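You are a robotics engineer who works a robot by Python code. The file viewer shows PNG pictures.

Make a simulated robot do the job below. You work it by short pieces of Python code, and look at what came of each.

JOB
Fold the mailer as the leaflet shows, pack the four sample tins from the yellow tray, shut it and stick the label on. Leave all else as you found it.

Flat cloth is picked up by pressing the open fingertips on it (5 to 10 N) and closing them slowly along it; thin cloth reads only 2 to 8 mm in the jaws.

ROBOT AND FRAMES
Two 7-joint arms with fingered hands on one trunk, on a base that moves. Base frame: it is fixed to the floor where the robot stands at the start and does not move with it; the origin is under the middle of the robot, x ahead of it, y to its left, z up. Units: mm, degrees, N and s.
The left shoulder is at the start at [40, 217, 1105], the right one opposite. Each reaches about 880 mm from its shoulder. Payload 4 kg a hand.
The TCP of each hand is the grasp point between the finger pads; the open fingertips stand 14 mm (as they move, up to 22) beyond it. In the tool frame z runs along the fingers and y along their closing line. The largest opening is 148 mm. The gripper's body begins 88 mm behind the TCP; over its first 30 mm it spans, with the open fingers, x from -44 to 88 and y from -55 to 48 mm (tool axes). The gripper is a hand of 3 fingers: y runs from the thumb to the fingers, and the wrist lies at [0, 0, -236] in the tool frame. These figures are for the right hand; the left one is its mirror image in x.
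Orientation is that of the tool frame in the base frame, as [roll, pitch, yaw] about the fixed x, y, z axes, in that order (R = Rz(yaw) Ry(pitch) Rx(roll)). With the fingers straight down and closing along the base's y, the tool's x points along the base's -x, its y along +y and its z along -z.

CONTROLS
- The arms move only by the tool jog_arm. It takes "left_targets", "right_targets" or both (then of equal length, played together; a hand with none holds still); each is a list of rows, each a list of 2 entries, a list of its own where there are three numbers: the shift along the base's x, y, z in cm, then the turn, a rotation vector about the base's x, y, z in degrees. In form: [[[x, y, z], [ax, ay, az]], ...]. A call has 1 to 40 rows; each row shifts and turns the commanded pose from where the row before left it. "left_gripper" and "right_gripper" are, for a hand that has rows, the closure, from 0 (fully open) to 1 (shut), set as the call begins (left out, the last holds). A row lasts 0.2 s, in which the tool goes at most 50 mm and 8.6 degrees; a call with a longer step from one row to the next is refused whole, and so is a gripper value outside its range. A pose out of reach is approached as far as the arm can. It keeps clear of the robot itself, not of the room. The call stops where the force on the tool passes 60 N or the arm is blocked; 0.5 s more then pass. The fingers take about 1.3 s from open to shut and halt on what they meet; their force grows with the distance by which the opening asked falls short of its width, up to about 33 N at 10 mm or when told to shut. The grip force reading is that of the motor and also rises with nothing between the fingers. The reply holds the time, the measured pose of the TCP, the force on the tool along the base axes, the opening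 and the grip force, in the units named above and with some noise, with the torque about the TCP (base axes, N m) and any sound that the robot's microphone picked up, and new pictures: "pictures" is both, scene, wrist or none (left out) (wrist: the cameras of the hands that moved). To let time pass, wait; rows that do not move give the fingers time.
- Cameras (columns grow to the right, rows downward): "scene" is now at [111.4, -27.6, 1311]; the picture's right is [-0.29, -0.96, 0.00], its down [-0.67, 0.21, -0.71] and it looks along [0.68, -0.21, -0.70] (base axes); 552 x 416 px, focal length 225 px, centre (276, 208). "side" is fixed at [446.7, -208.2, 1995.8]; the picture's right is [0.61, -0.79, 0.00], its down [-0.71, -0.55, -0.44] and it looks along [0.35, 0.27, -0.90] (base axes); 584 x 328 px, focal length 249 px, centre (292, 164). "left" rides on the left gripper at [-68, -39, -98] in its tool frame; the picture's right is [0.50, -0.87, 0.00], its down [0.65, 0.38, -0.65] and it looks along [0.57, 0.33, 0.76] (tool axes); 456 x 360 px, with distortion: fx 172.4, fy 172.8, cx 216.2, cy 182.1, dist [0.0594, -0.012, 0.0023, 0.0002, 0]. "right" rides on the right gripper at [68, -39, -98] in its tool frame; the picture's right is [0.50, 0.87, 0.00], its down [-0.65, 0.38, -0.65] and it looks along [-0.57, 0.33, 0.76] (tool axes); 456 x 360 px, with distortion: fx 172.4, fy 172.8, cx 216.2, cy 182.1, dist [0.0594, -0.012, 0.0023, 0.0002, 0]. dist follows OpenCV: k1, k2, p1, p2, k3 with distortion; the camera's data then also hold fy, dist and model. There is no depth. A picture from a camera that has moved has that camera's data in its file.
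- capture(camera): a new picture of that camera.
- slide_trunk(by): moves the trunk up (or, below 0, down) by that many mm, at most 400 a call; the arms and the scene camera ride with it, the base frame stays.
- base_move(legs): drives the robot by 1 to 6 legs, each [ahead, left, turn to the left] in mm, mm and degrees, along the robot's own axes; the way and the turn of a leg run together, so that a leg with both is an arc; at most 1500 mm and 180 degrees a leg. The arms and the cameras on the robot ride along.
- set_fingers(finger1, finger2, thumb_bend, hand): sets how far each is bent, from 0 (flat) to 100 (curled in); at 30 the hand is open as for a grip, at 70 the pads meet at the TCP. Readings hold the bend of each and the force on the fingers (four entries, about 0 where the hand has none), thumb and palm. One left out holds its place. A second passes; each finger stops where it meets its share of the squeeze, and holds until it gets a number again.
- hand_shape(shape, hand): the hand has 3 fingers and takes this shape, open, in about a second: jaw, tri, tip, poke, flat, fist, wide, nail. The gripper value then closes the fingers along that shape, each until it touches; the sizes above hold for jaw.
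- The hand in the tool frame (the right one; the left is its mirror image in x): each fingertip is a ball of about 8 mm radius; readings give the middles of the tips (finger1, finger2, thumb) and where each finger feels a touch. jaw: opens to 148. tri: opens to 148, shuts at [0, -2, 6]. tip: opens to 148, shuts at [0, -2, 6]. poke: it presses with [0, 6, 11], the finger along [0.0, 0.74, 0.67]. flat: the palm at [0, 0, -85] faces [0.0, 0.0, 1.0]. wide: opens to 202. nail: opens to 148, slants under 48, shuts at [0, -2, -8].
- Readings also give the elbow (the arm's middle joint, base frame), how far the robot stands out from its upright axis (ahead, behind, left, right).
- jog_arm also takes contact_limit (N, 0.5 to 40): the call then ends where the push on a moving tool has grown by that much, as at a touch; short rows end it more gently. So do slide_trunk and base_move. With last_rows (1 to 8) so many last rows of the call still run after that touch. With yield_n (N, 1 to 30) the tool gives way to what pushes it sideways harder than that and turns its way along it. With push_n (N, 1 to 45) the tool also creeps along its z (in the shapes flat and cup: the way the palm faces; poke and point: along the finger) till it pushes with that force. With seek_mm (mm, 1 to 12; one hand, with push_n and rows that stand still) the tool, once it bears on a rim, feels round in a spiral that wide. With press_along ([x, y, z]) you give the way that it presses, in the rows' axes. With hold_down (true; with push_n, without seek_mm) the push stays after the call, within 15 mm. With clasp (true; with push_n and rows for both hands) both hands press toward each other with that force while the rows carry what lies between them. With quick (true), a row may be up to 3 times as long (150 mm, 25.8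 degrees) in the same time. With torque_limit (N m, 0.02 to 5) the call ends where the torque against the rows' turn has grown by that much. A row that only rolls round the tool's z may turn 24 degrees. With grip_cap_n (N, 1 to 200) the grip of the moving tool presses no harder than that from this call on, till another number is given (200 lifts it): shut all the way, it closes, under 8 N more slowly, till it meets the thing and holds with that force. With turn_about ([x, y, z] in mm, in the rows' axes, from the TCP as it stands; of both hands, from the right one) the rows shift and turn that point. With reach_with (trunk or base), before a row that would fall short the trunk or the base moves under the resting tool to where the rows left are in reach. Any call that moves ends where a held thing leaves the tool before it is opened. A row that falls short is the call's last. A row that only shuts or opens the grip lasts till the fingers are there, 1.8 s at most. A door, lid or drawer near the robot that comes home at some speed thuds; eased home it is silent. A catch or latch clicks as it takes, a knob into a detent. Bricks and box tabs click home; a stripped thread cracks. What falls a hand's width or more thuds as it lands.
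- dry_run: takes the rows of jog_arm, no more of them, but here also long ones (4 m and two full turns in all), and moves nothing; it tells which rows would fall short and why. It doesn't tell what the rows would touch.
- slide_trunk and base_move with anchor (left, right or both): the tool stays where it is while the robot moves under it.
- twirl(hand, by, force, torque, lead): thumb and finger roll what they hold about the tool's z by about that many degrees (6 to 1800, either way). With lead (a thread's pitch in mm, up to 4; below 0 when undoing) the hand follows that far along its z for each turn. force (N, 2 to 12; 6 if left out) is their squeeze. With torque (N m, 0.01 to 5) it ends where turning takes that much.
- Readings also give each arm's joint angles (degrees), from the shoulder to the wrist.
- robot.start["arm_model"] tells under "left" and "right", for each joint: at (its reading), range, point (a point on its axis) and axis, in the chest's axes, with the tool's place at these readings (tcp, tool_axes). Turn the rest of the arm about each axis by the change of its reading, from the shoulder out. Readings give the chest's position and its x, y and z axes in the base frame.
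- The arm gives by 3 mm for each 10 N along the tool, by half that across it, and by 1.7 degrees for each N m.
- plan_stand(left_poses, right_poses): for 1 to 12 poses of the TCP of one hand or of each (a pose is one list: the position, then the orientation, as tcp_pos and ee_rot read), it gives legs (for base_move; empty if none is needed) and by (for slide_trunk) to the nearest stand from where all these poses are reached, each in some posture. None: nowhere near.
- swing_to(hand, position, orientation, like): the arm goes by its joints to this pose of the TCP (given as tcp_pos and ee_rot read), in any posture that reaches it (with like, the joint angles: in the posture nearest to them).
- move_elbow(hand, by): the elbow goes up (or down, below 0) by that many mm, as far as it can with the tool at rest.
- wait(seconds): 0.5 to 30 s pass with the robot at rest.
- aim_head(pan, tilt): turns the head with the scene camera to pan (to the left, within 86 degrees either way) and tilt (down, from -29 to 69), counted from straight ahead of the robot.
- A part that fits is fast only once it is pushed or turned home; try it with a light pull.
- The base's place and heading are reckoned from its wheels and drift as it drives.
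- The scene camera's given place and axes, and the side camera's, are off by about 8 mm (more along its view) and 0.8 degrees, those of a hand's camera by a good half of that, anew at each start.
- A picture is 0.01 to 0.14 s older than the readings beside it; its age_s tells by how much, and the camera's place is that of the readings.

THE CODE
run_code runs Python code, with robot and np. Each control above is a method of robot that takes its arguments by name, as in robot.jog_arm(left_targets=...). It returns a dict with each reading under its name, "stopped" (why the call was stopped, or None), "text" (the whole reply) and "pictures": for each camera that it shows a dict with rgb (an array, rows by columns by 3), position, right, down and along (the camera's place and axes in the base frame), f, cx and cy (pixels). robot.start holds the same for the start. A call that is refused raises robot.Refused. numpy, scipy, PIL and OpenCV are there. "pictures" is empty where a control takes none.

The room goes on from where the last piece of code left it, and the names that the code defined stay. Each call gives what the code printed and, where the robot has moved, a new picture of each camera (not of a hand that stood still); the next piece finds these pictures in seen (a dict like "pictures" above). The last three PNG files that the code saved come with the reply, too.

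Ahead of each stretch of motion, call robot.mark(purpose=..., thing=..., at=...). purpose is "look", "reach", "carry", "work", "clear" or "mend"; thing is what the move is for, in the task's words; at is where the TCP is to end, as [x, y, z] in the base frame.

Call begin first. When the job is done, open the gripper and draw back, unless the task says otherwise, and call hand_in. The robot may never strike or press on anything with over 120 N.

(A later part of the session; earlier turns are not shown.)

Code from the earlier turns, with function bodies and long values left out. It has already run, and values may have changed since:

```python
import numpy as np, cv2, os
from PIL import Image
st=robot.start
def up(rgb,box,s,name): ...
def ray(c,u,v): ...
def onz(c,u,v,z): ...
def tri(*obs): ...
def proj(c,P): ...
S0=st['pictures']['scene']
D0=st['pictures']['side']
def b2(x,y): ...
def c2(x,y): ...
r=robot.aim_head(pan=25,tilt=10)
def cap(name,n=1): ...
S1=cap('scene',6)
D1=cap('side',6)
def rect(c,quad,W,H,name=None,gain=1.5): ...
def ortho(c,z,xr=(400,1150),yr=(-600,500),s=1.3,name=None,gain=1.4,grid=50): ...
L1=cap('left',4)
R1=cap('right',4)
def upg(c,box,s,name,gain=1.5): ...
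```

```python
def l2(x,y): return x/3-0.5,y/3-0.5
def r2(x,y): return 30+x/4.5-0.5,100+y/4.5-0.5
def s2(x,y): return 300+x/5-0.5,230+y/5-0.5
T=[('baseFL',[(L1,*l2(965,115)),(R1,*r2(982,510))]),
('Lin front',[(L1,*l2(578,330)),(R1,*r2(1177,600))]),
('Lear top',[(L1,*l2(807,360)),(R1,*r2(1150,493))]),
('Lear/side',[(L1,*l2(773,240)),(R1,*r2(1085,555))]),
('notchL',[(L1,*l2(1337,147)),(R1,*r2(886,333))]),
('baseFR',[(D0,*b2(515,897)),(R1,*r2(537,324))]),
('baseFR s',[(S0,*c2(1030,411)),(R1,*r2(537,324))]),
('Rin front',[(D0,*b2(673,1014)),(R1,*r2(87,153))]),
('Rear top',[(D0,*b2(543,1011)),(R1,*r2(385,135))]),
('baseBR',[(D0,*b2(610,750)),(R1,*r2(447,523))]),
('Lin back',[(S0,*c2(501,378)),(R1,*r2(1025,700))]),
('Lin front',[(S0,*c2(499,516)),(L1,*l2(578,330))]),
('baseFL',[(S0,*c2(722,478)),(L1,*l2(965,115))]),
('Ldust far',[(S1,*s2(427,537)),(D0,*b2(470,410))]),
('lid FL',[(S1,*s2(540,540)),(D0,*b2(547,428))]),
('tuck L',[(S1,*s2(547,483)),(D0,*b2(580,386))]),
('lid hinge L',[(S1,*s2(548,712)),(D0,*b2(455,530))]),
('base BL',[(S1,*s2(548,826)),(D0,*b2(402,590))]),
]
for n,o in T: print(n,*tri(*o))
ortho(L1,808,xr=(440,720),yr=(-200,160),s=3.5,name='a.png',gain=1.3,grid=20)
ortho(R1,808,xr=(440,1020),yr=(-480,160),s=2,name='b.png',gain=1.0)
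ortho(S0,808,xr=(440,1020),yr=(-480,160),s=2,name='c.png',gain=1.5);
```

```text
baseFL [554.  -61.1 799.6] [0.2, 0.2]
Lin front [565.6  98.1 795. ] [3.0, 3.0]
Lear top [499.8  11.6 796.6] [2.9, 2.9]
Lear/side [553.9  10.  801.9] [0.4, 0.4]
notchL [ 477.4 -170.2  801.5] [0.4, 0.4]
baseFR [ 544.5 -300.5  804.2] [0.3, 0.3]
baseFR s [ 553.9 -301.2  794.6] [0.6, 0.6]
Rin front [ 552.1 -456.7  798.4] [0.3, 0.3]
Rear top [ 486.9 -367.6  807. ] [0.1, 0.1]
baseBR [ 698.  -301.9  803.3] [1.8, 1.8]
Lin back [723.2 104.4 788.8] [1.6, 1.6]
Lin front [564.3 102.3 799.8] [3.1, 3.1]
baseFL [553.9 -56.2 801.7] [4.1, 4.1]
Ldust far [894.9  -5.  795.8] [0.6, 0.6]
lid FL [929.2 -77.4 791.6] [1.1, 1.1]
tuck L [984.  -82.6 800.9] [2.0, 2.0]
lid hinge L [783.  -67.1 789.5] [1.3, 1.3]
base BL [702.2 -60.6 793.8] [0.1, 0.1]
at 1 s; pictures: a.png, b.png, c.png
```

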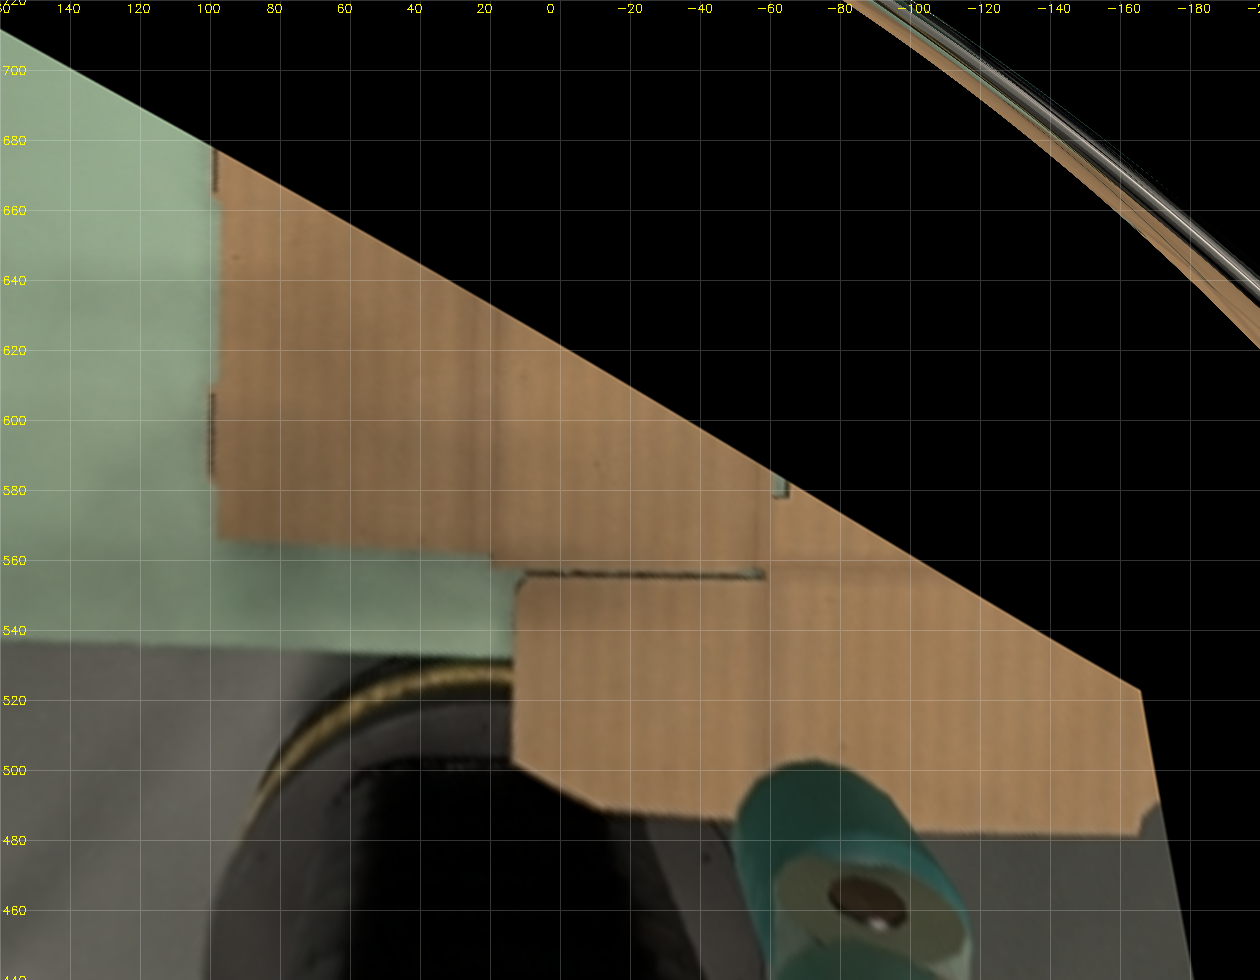

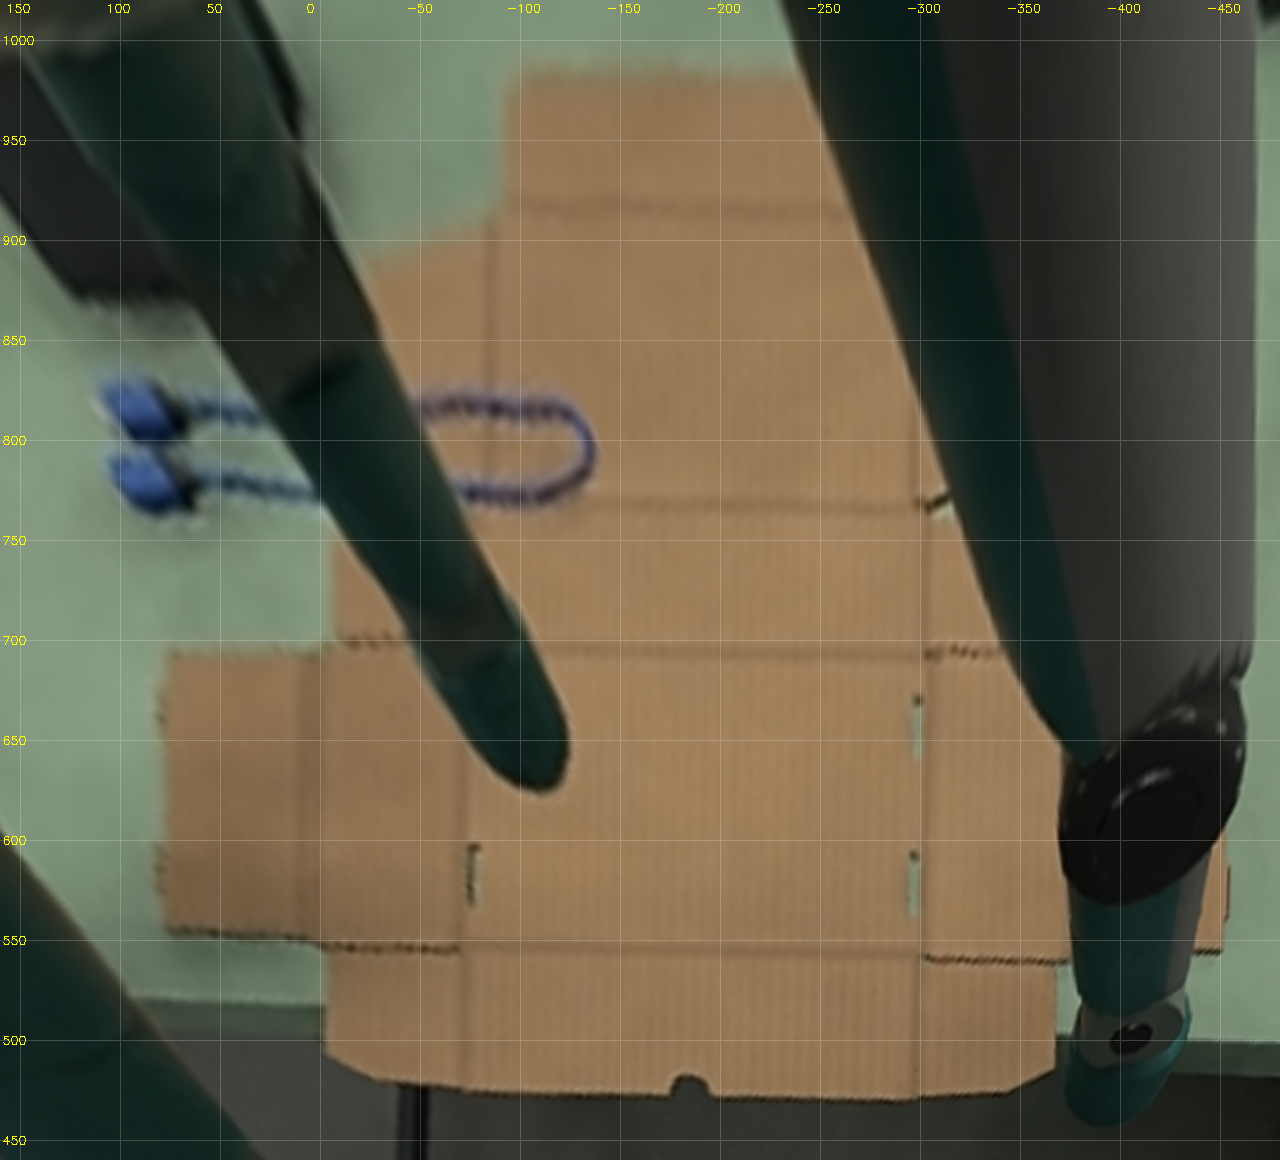

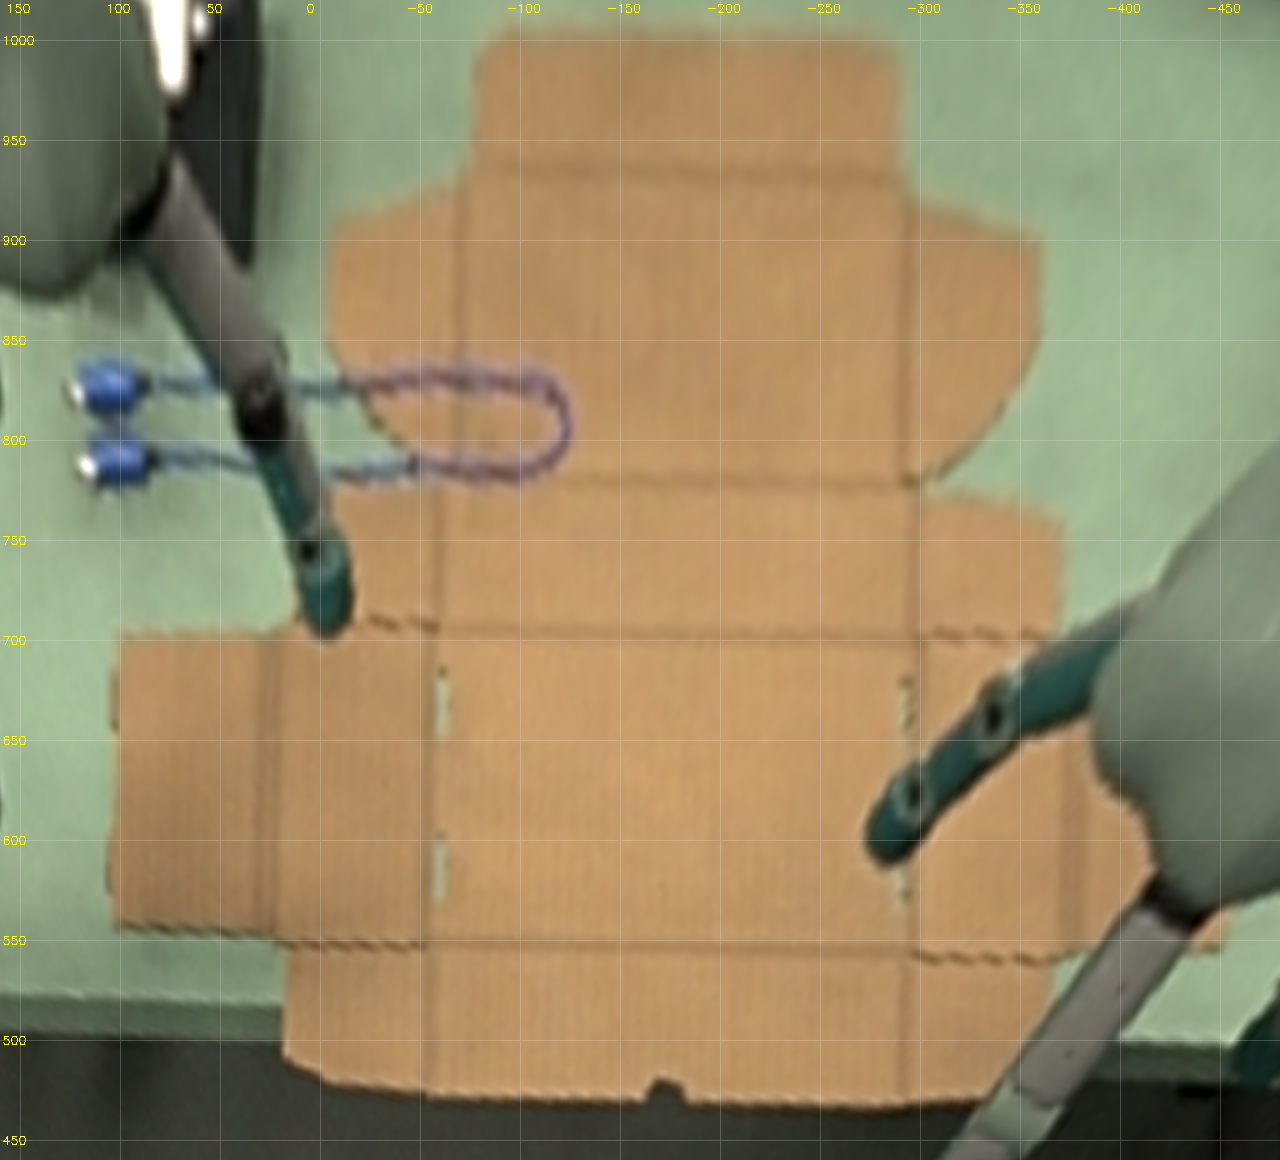

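```python
from scipy.spatial.transform import Rotation as Rot, Slerp
from scipy.optimize import least_squares
def onplane(c,u,v,p0,n):
    o,d=ray(c,u,v);n=np.array(n,float);return o+d*((np.array(p0)-o)@n)/(d@n)
tcp=np.array([549.8,68.3,946.2])
for n,p in [('root',(380,592)),('mid',(450,712)),('dist',(478,800)),('tip',(487,835))]:
    P=onplane(S1,*s2(*p),tcp,[1,0,0]);print('S1',n,P-tcp)
for n,p in [('root',(505,228)),('mid',(575,277)),('tip',(625,337))]:
    P=onplane(S0,*c2(*p),tcp,[1,0,0]);print('S0',n,P-tcp)
# hand camera: finger planes
tcpR=np.array([375.9,-251.2,969.1])
print(tri((R1,*r2(825,605)),(S0,*c2(990,355))))
for n,p in [('tip',(825,605)),('dist',(825,655)),('mid',(822,775))]:
    o,d=ray(R1,*r2(*p));print(n,o-tcpR,np.round(d,3).tolist())
# finger1 of right hand (tool [71,41]) -> world dir (-.866,.5)
nrm=np.array([0.5,0.866,0])
for n,p in [('distpin',(1280+60,120)),]:
    pass
upg(R1,(0,0,456,360),3,'a.png',gain=2.2)
upg(S0,(280,40,460,270),5,'b.png',gain=1.8)
```

```text
S1 root [  0.  -38.1  75.9]
S1 mid [  0.  -66.   33.2]
S1 dist [  0.  -78.4  -1.3]
S1 tip [  0.  -82.7 -15.4]
S0 root [  0.  -31.3  93.1]
S0 mid [  0.  -58.9  54.8]
S0 tip [  0.  -77.6   5.2]
(array([ 458.8, -209.6,  959.2]), [2.3, 2.3])
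tip [-67.1 -39.9  97. ] [0.737, 0.407, -0.539]
dist [-67.1 -39.9  97. ] [0.763, 0.422, -0.49]
mid [-67.1 -39.9  97. ] [0.811, 0.447, -0.378]
at 1 s; pictures: a.png, b.png
```

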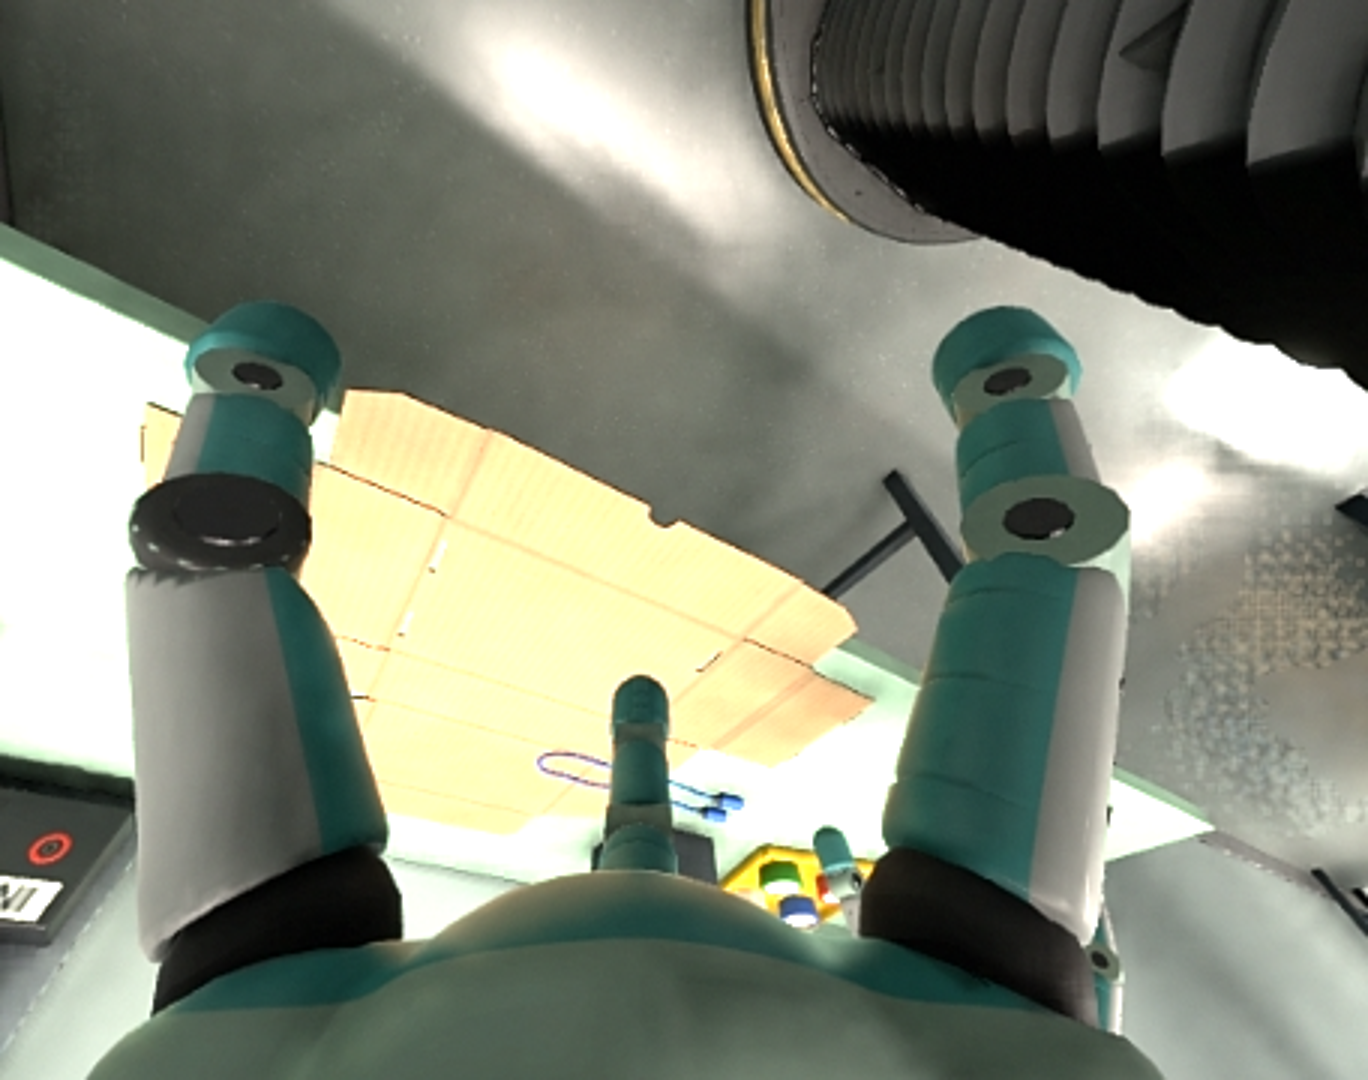

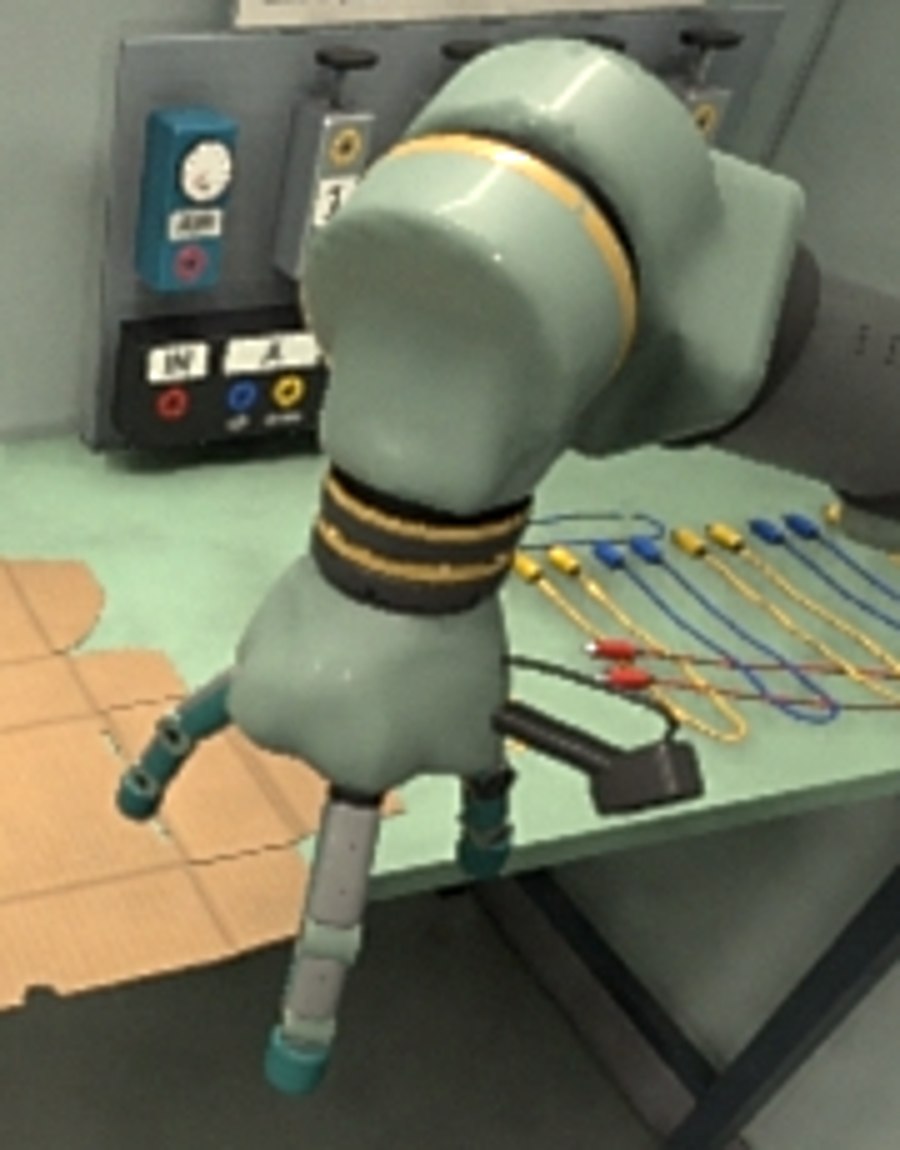

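```python
open('lib.py','w').write(r'''
import numpy as np, cv2
from PIL import Image
from scipy.spatial.transform import Rotation as Rot, Slerp
A_=np.array
def unit(v): v=A_(v,float); return v/np.linalg.norm(v)
def Rm(rpy): return Rot.from_euler('xyz',rpy,degrees=True).as_matrix()
def rpy(R): return Rot.from_matrix(R).as_euler('xyz',degrees=True)
def Rax(ax,deg): return Rot.from_rotvec(unit(ax)*np.radians(deg)).as_matrix()
def Rzy(z,y):
    z=unit(z);y=A_(y,float);y=unit(y-z*(y@z));return np.stack([np.cross(y,z),y,z],1)
def rang(R1,R2): return np.degrees(np.linalg.norm(Rot.from_matrix(R1@R2.T).as_rotvec()))
def sd(a): return np.sin(np.radians(a))
def cd(a): return np.cos(np.radians(a))
def interp(p0,R0,p1,R1,t):
    rv=Rot.from_matrix(R1@R0.T).as_rotvec()
    return p0+(p1-p0)*t,Rot.from_rotvec(rv*t).as_matrix()@R0
def resample(W,v=35,w=7,n=None,ease=True):
    """W: list of (p,R) incl. start; gives n poses (without start)"""
    c=[max(np.linalg.norm(W[i+1][0]-W[i][0])/v,rang(W[i+1][1],W[i][1])/w,1e-6) for i in range(len(W)-1)]
    s=np.r_[0,np.cumsum(c)];tot=s[-1]
    if n is None: n=int(np.ceil(tot-1e-6))+(1 if ease and tot>2 else 0)
    n=max(n,1)
    wt=np.ones(n)
    if ease and n>3: wt[0]=wt[-1]=0.5
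    q=np.cumsum(wt)/wt.sum()*tot
    out=[]
    for x in q:
        i=min(np.searchsorted(s,x,side='right')-1,len(c)-1)
        out.append(interp(*W[i],*W[i+1],min(1,(x-s[i])/c[i])))
    return out
def torows(p,R,P):
    rows=[]
    for q,Q in P:
        rows.append([((q-p)/10).round(4).tolist(),np.degrees(Rot.from_matrix(Q@R.T).as_rotvec()).round(4).tolist()]);p,R=q,Q
    return rows
def smooth(W,it=2,f=0.25):
    for _ in range(it):
        if len(W)<3: return W
        N=[W[0]]
        for i in range(len(W)-1):
            if i>0: N.append(interp(*W[i],*W[i+1],f))
            if i<len(W)-2: N.append(interp(*W[i],*W[i+1],1-f))
        N.append(W[-1]);W=N
    return W
# ---------- blank model (box frame: u to lid, v left, w up; mid-plane of board w=0)
DIM=dict(A=76.5,B=120.,Bw=116.5,H=75.5,Hs=76.5,S=7.3,Hi=74.5,E=75.,L=151.,Bl=109.,D=66.,T=69.)
def panels(a,d=DIM):
    g=lambda k:a.get(k,0.)
    A,B,Bw,H,Hs,S,Hi,E,L,Bl,D,T=[d[k] for k in 'A B Bw H Hs S Hi E L Bl D T'.split()]
    out={}
    def fold(F,p,ax,ang):
        R=Rax(ax,ang);M=np.eye(4);M[:3,:3]=R;M[:3,3]=A_(p,float)-R@A_(p,float);return F@M
    def add(n,F,pts):
        P=np.c_[A_(pts,float),np.zeros(len(pts)),np.ones(len(pts))];out[n]=(P@F.T)[:,:3];out['_'+n]=F
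    I=np.eye(4)
    add('base',I,[(-A,-B),(A,-B),(A,B),(-A,B)])
    for nm,s in (('F',-1),('B',1)):
        F=fold(I,(s*A,0,0),(0,-s,0),g(nm))
        add(nm,F,[(s*A,-Bw),(s*(A+H),-Bw),(s*(A+H),Bw),(s*A,Bw)])
        for sn,t in (('L',1),('R',-1)):
            G=fold(F,(0,t*Bw,0),(t,0,0),g(nm+sn))
            add(nm+sn,G,[(s*(A+2),t*Bw),(s*(A+H-1),t*Bw),(s*(A+H-4),t*(Bw+E-25)),(s*(A+H-17),t*(Bw+E)),(s*(A+4),t*(Bw+E))])
        if s==1:
            u0=A+H;Ld=fold(F,(u0,0,0),(0,-1,0),g('lid'))
            add('lid',Ld,[(u0,-Bl),(u0+L,-Bl),(u0+L,Bl),(u0,Bl)])
            Tk=fold(Ld,(u0+L,0,0),(0,-1,0),g('tuck'))
            add('tuck',Tk,[(u0+L,-Bl+3),(u0+L+T-14,-Bl+4),(u0+L+T,-Bl+18),(u0+L+T,Bl-18),(u0+L+T-14,Bl-4),(u0+L,Bl-3)])
            for sn,t in (('L',1),('R',-1)):
                G=fold(Ld,(0,t*Bl,0),(t,0,0),g('D'+sn))
                add('D'+sn,G,[(u0+3,t*Bl),(u0+5,t*(Bl+14)),(u0+22,t*(Bl+38)),(u0+48,t*(Bl+57)),(u0+78,t*(Bl+D)),(u0+124,t*(Bl+D)),(u0+L-8,t*Bl)])
    for sn,t in (('L',1),('R',-1)):
        F=fold(I,(0,t*B,0),(t,0,0),g('S'+sn))
        add('S'+sn,F,[(-A+1,t*B),(A-1,t*B),(A-1,t*(B+Hs)),(-A+1,t*(B+Hs))])
        G=fold(F,(0,t*(B+Hs),0),(t,0,0),g('I'+sn)/2)
        G=fold(G,(0,t*(B+Hs+S),0),(t,0,0),g('I'+sn)/2)
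        add('I'+sn,G,[(-A+4,t*(B+Hs+S)),(A-4,t*(B+Hs+S)),(A-6,t*(B+Hs+S+Hi)),(-A+6,t*(B+Hs+S+Hi))])
    return out
''')
exec(open('lib.py').read())
BOX=dict(c=A_([624.,-181,801]),yaw=-1.0)
ANG={}
def bR(): return BOX.get('R',None) if BOX.get('R',None) is not None else Rax([0,0,1],BOX['yaw'])
def b2w(p): return BOX['c']+A_(p,float)@bR().T
def w2b(p): return (A_(p,float)-BOX['c'])@bR()
def overlay(c,box,s,name=None,ang=None,gain=1.4,pts=None,only=None):
    x0,y0,x1,y1=box
    im=np.clip(np.float32(c['rgb'])*gain,0,255).astype(np.uint8)
    im=np.array(Image.fromarray(im).crop(box).resize((int((x1-x0)*s),int((y1-y0)*s)),Image.BICUBIC))
    def px(P):
        uv=proj(c,P);return np.c_[(uv[:,0]+0.5-x0)*s,(uv[:,1]+0.5-y0)*s]
    if ang is not False:
      for n,P in panels(ANG if ang is None else ang).items():
        if n[0]=='_' or (only and n not in only): continue
        P=b2w(P)
        for i in range(len(P)):
            Q=np.linspace(P[i],P[(i+1)%len(P)],12)
            D_=Q-c['position'];z=D_@c['along'];ok=(z>5)&(np.linalg.norm(D_,axis=1)<2.2*z)
            if ok.sum()>1: cv2.polylines(im,[px(Q[ok]).round().astype(np.int32)],False,(255,0,255),1,cv2.LINE_AA)
    if pts is not None:
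        for q in px(A_(pts,float)): cv2.circle(im,tuple(int(round(x)) for x in q),4,(255,0,0),1)
    if name: Image.fromarray(im).save(name)
    return im
overlay(D1,(240,160,390,315),7,'a.png')
overlay(R1,(30,100,330,320),4.5,'b.png',gain=1.2)
overlay(L1,(0,0,456,200),3,'c.png');
```

```text
at 1 s; pictures: a.png, b.png, c.png
```

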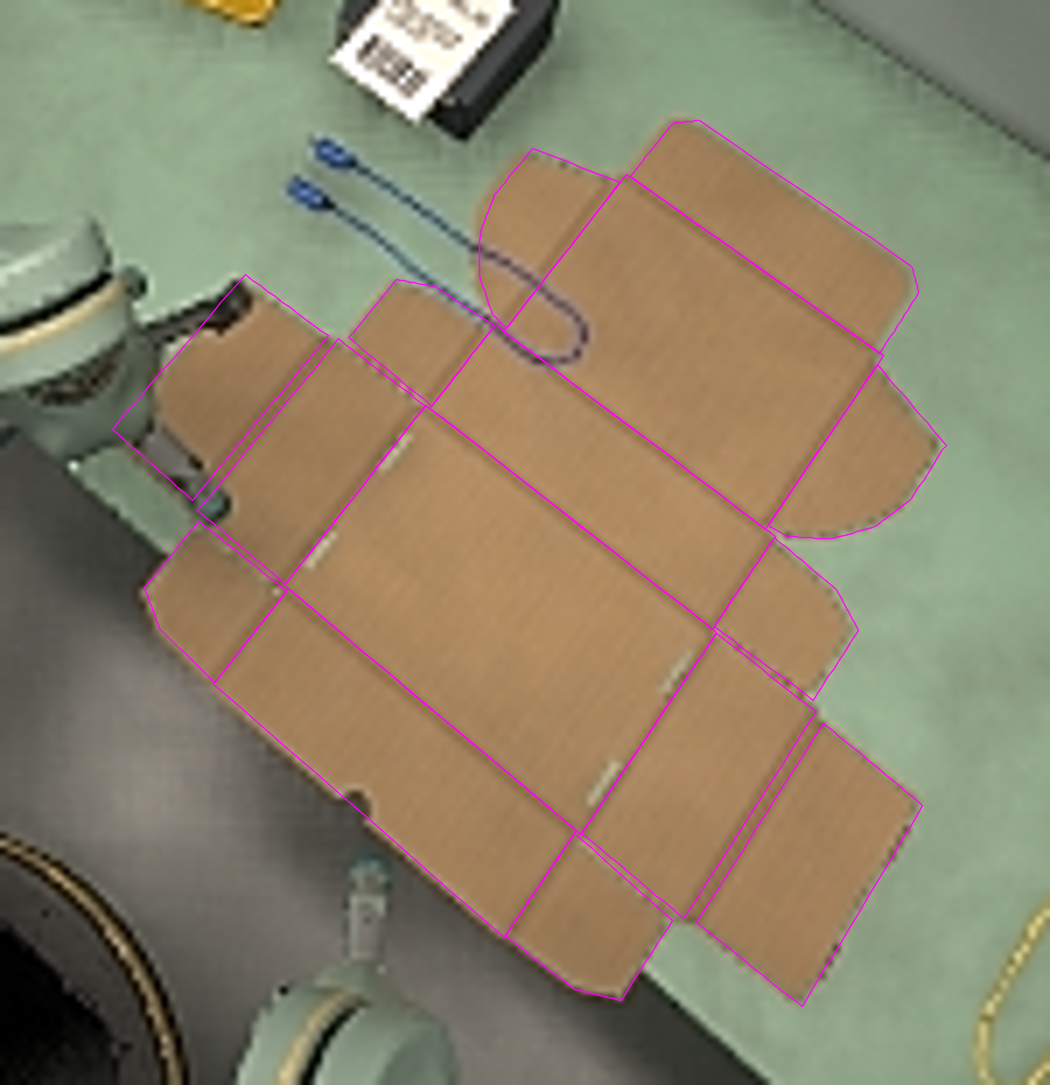

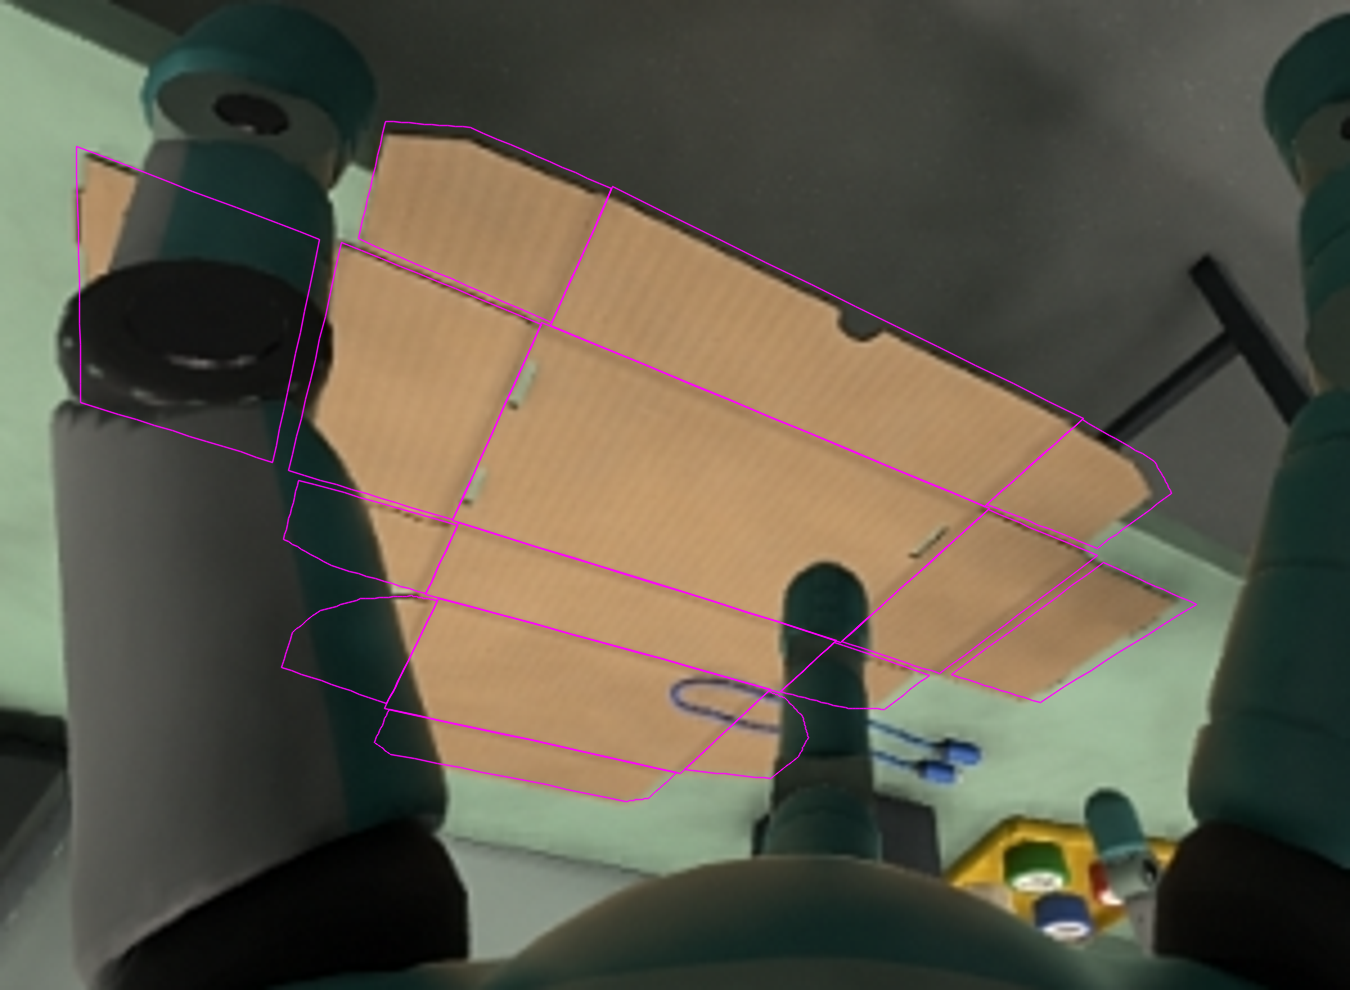

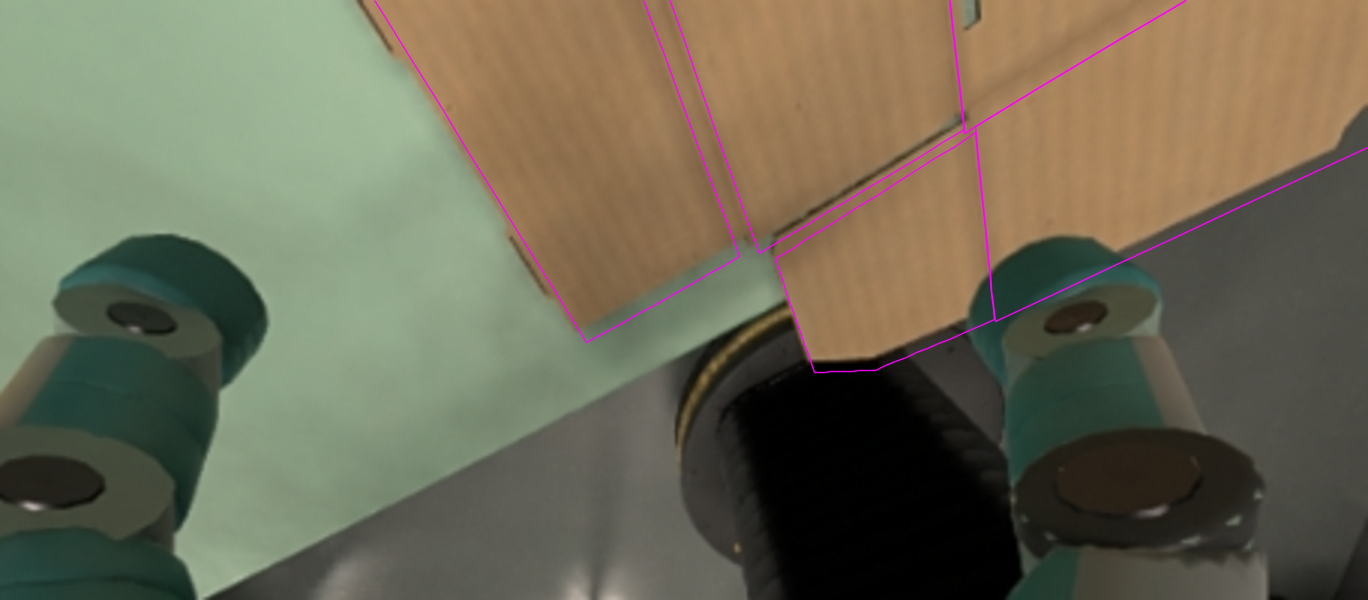

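```python
open('lib2.py','w').write(r'''
AM=robot.start['arm_model']
def chestT(r):
    C=A_(r['chest axes'],float)
    return A_(r['chest position'],float),C.T
def fk(h,q,pts=False):
    m=AM[h];T=np.eye(4);PP=[]
    for i in range(7):
        p=A_(m['point'][i]);PP.append((T@np.r_[p,1])[:3])
        R=Rax(m['axis'][i],q[i]-m['at'][i]);M=np.eye(4);M[:3,:3]=R;M[:3,3]=p-R@p;T=T@M
    tp=(T@np.r_[m['tcp'],1])[:3];R=T[:3,:3]@A_(m['tool_axes']).T
    return (tp,R,PP) if pts else (tp,R)
def ik(h,p,R,q0,chest,wq=0.02):
    cp,CR=chest;p=CR.T@(p-cp);R=CR.T@R;rg=A_(AM[h]['range']);q0=np.clip(A_(q0,float),rg[:,0]+3.1,rg[:,1]-3.1)
    def f(q):
        tp,Q=fk(h,q);return np.r_[tp-p,3*np.degrees(Rot.from_matrix(Q@R.T).as_rotvec()),wq*(q-q0)]
    s=least_squares(f,q0,bounds=(rg[:,0]+3,rg[:,1]-3),max_nfev=40)
    return s.x,float(np.linalg.norm(s.fun[:6]))
def ikpath(h,P,q0,chest,step=1):
    q=A_(q0,float);out=[]
    for p,R in P:
        q,e=ik(h,p,R,q,chest);out.append((q,e))
    return out
# finger chain (r,z) for a bend value: root, mid joint, distal joint, tip
FTAB={30:[(35,-88),(63,-46),(76,-13),(82,6)],50:[(35,-88),(50,-40),(50,-5),(45,14)],70:[(35,-88),(36,-38),(22,-8),(8,6)],15:[(35,-88),(74,-56),(98,-30),(109,-12)]}
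def chain(b):
    k=sorted(FTAB);T=A_([FTAB[i] for i in k],float)
    return np.stack([[np.interp(b,k,T[:,j,m]) for m in range(2)] for j in range(4)])
def fdirs(h):
    s=1 if h=='right' else -1
    return [A_([s*.866,.5,0]),A_([-s*.866,.5,0]),A_([0,-1.,0])]
def tipl(h,i,b):
    r,z=chain(b)[3];return fdirs(h)[i]*r+A_([0,0,z])
def spheres(h,bend):
    S=[];N=[]
    for i,(d,b) in enumerate(zip(fdirs(h),bend)):
        c=chain(b);P=[d*r+A_([0,0,z]) for r,z in c]
        for j in range(3):
            for t in (0,.25,.5,.75):
                S.append(np.r_[P[j]+(P[j+1]-P[j])*t,(10,9,8.5)[j]]);N.append('f%d.%d'%(i,j))
        S.append(np.r_[P[3],8]);N.append('tip%d'%i)
        S.append(np.r_[d*28+A_([0,0,-104]),20]);N.append('palm')
    for z,r in ((-120,38),(-150,34),(-180,42),(-210,50),(-240,60)): S.append([0,0,z,r]);N.append('body%d'%z)
    s=1 if h=='right' else -1
    S.append([s*73,-42,-106,19]);N.append('cam');S.append([s*52,-30,-115,10]);N.append('cam')
    return A_(S,float),N
def polydist(X,P):
    n=unit(np.cross(P[1]-P[0],P[2]-P[0]));dz=(X-P[0])@n;Y=X-np.outer(dz,n)
    inside=np.ones(len(X),bool);dm=np.full(len(X),1e9);cen=P.mean(0)
    for i in range(len(P)):
        a,b=P[i],P[(i+1)%len(P)];e=b-a;m=np.cross(n,e)
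        if m@(cen-a)<0:m=-m
        inside&=((Y-a)@m>=0)
        t=np.clip((X-a)@e/(e@e),0,1);dm=np.minimum(dm,np.linalg.norm(X-a-np.outer(t,e),axis=1))
    return np.where(inside,np.abs(dz),dm)
TABLE=dict(z=799.5,x0=524.,k=0.032)
def clear(h,p,R,bend,ang=None,thr=8,skip=()):
    S,N=spheres(h,bend);X=p+S[:,:3]@R.T;out={}
    for n,P in panels(ANG if ang is None else ang).items():
        if n[0]=='_' or n in skip: continue
        d=polydist(X,b2w(P))-S[:,3]-1
        for i in np.where(d<thr)[0]:
            k=n+':'+N[i];out[k]=min(out.get(k,99),round(float(d[i]),1))
    dx=np.maximum(0,TABLE['x0']+TABLE['k']*X[:,1]-X[:,0]);dz=X[:,2]-TABLE['z']
    d=np.where(dx>0,np.hypot(dx,np.maximum(0,np.maximum(dz,-dz-30))),dz)-S[:,3]
    for i in np.where(d<thr)[0]:
        k='table:'+N[i];out[k]=min(out.get(k,99),round(float(d[i]),1))
    return out
def hh(pl,Rl,bl,pr,Rr,br):
    S,N=spheres('left',bl);X=pl+S[:,:3]@Rl.T;S2,N2=spheres('right',br);Y=pr+S2[:,:3]@Rr.T
    d=np.linalg.norm(X[:,None]-Y[None],axis=2)-S[:,3][:,None]-S2[:,3][None]
    i,j=np.unravel_index(d.argmin(),d.shape);return round(float(d[i,j])),N[i],N2[j]
def pose(h,r=None):
    r=r or LAST;return A_(r[h+'_tcp_pos'],float),Rm(r[h+'_ee_rot'])
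def tips(h,r=None):
    r=r or LAST;p,R=pose(h,r);return p+A_(r[h+'_fingertips'])@R.T
def rep(r,hands=('left','right'),full=False):
    print('t',r['clock'],'stopped:',r['stopped'])
    for h in hands:
        print(' ',h,'p',r[h+'_tcp_pos'],'rot',r[h+'_ee_rot'],'F',r[h+'_force'],'T',r[h+'_wrist_torque'],'w',r[h+'_grip_width'],'gf',r[h+'_finger_force'],'bend',r[h+'_bend'],'ff',r[h+'_finger forces'])
        print('    q',r[h+'_joint angles'],'elbow',r[h+'_elbow'],'tips(box)',w2b(tips(h,r)).round(1).tolist())
    known=('clock','left_tcp','left_ee','left_force','left_wrist','left_grip','left_finger','left_shape','left_bend','left_joint','left_elbow','right_tcp','right_ee','right_force','right_wrist','right_grip','right_finger','right_shape','right_bend','right_joint','right_elbow','trunk travel','robot x','stands out','chest','head pan')
    for l in r['text'].split('\n'):
        if not l.startswith(known): print('  >>',l)
def do(name,**kw):
    global LAST
    r=getattr(robot,name)(**kw)
    if 'left_tcp_pos' in r: LAST=r
    return r
def mkrows(left=None,right=None,v=35,w=7,n=None,ease=True,start=None):
    Ws={h:[(start or {}).get(h) or pose(h)]+list(W) for h,W in (('left',left),('right',right)) if W}
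    if n is None: n=max(len(resample(W,v,w,None,ease)) for W in Ws.values())
    PP={h:resample(W,v,w,n,ease) for h,W in Ws.items()}
    return {h+'_targets':torows(*Ws[h][0],PP[h]) for h in Ws},PP
def go(left=None,right=None,v=35,w=7,n=None,ease=True,dry=False,start=None,quiet=False,**kw):
    rows,PP=mkrows(left,right,v,w,n,ease,start)
    if dry:
        r=robot.dry_run(**rows);print('dry',len(list(rows.values())[0]),'rows:',r['text']);return PP
    r=do('jog_arm',**rows,**kw)
    if not quiet: rep(r,[h for h in ('left','right') if h in PP])
    return r
def mark(purpose,thing,at): robot.mark(purpose=purpose,thing=thing,at=[round(float(x)) for x in at])
''')
exec(open('lib2.py').read())
LAST=r if 'left_tcp_pos' in r else st
print(LAST['clock'])
for h in ('left','right'):
    cp,CR=chestT(LAST);tp,R=fk(h,LAST[h+'_joint angles']);print(cp+CR@tp,rpy(CR@R),pose(h)[0])
BOX=dict(c=A_([628.,-181,801]),yaw=-1.0)
def holdpose(f1=(-33,64),f2=(-60,-75),tilt=48,h=0):
    a=A_([*f1,8.+h]);b=A_([*f2,8.+h]);e=unit(a-b);f=A_([e[1],-e[0],0]);w=A_([0,0,1.])
    R=bR()@Rzy(f*sd(tilt)-w*cd(tilt),-f*cd(tilt)-w*sd(tilt))
    return b2w((a+b)/2)-R@A_([0,41,6]),R
chest1=(A_([75.,-200,1104.6]),np.eye(3))
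p,R=holdpose();pl,Rl=pose('left');pl=pl+A_([70,-200,0])
W=resample([(pl,Rl),(p,R)])
for q,e in ikpath('left',W,LAST['left_joint angles'],chest1)[::3]: print(q,round(e,1))
B0=dict(BOX);BOX=dict(c=A_([568.,-235,801]),yaw=-20.)
p2,R2=holdpose();q,e=ik('left',p2,R2,q,chest1);print(p2,q,e, fk('left',q,True)[2][3]+chest1[0])
for i in range(2):
    t=p2+R2@tipl('left',i,30);print(t,t[0]-TABLE['x0']-TABLE['k']*t[1])
for B in (100,115,125,130): print(B,clear('left',p2,R2,(30,30,66),{'B':B},skip=('base',)))
overlay(D1,(240,160,420,325),6,'a.png');BOX=dict(B0)
```

```text
1.5
[545.8  68.2 950. ] [-180.     0.2  180. ] [549.8  68.3 946.2]
[ 372.2 -250.5  972.2] [ 179.9    0.2 -179.9] [ 375.9 -251.2  969.1]
[ 100.7   18.4  -94.8   81.3 -114.2  107.5  -59.1] 0.0
[  93.    24.4  -87.1   95.1 -123.7   98.6  -29.4] 0.0
[  84.9   27.4  -82.9  107.4 -139.6   94.1   -0.7] 0.0
[  78.1   27.   -83.9  116.4 -161.    95.8   26.2] 0.0
[ 115.2    2.3 -140.5  118.5 -161.    63.6  113.3] 8.8
[ 542.1 -236.1  843.5] [ 105.7   11.4 -124.7  124.2 -161.    66.8   88. ] 25.001022086598976 [ 463.6   65.7 1188.5]
[ 559.  -163.4  809. ] 40.21759974575641
[ 485.9 -285.1  809. ] -29.018315199448942
100 {'table:f0.2': 4.7, 'table:tip0': 1.5}
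115 {'table:f0.2': 4.7, 'table:tip0': 1.5}
125 {'table:f0.2': 4.7, 'table:tip0': 1.5}
130 {'lid:f2.1': 6.5, 'lid:cam': -8.6, 'table:f0.2': 4.7, 'table:tip0': 1.5}
at 1 s; pictures: a.png
```

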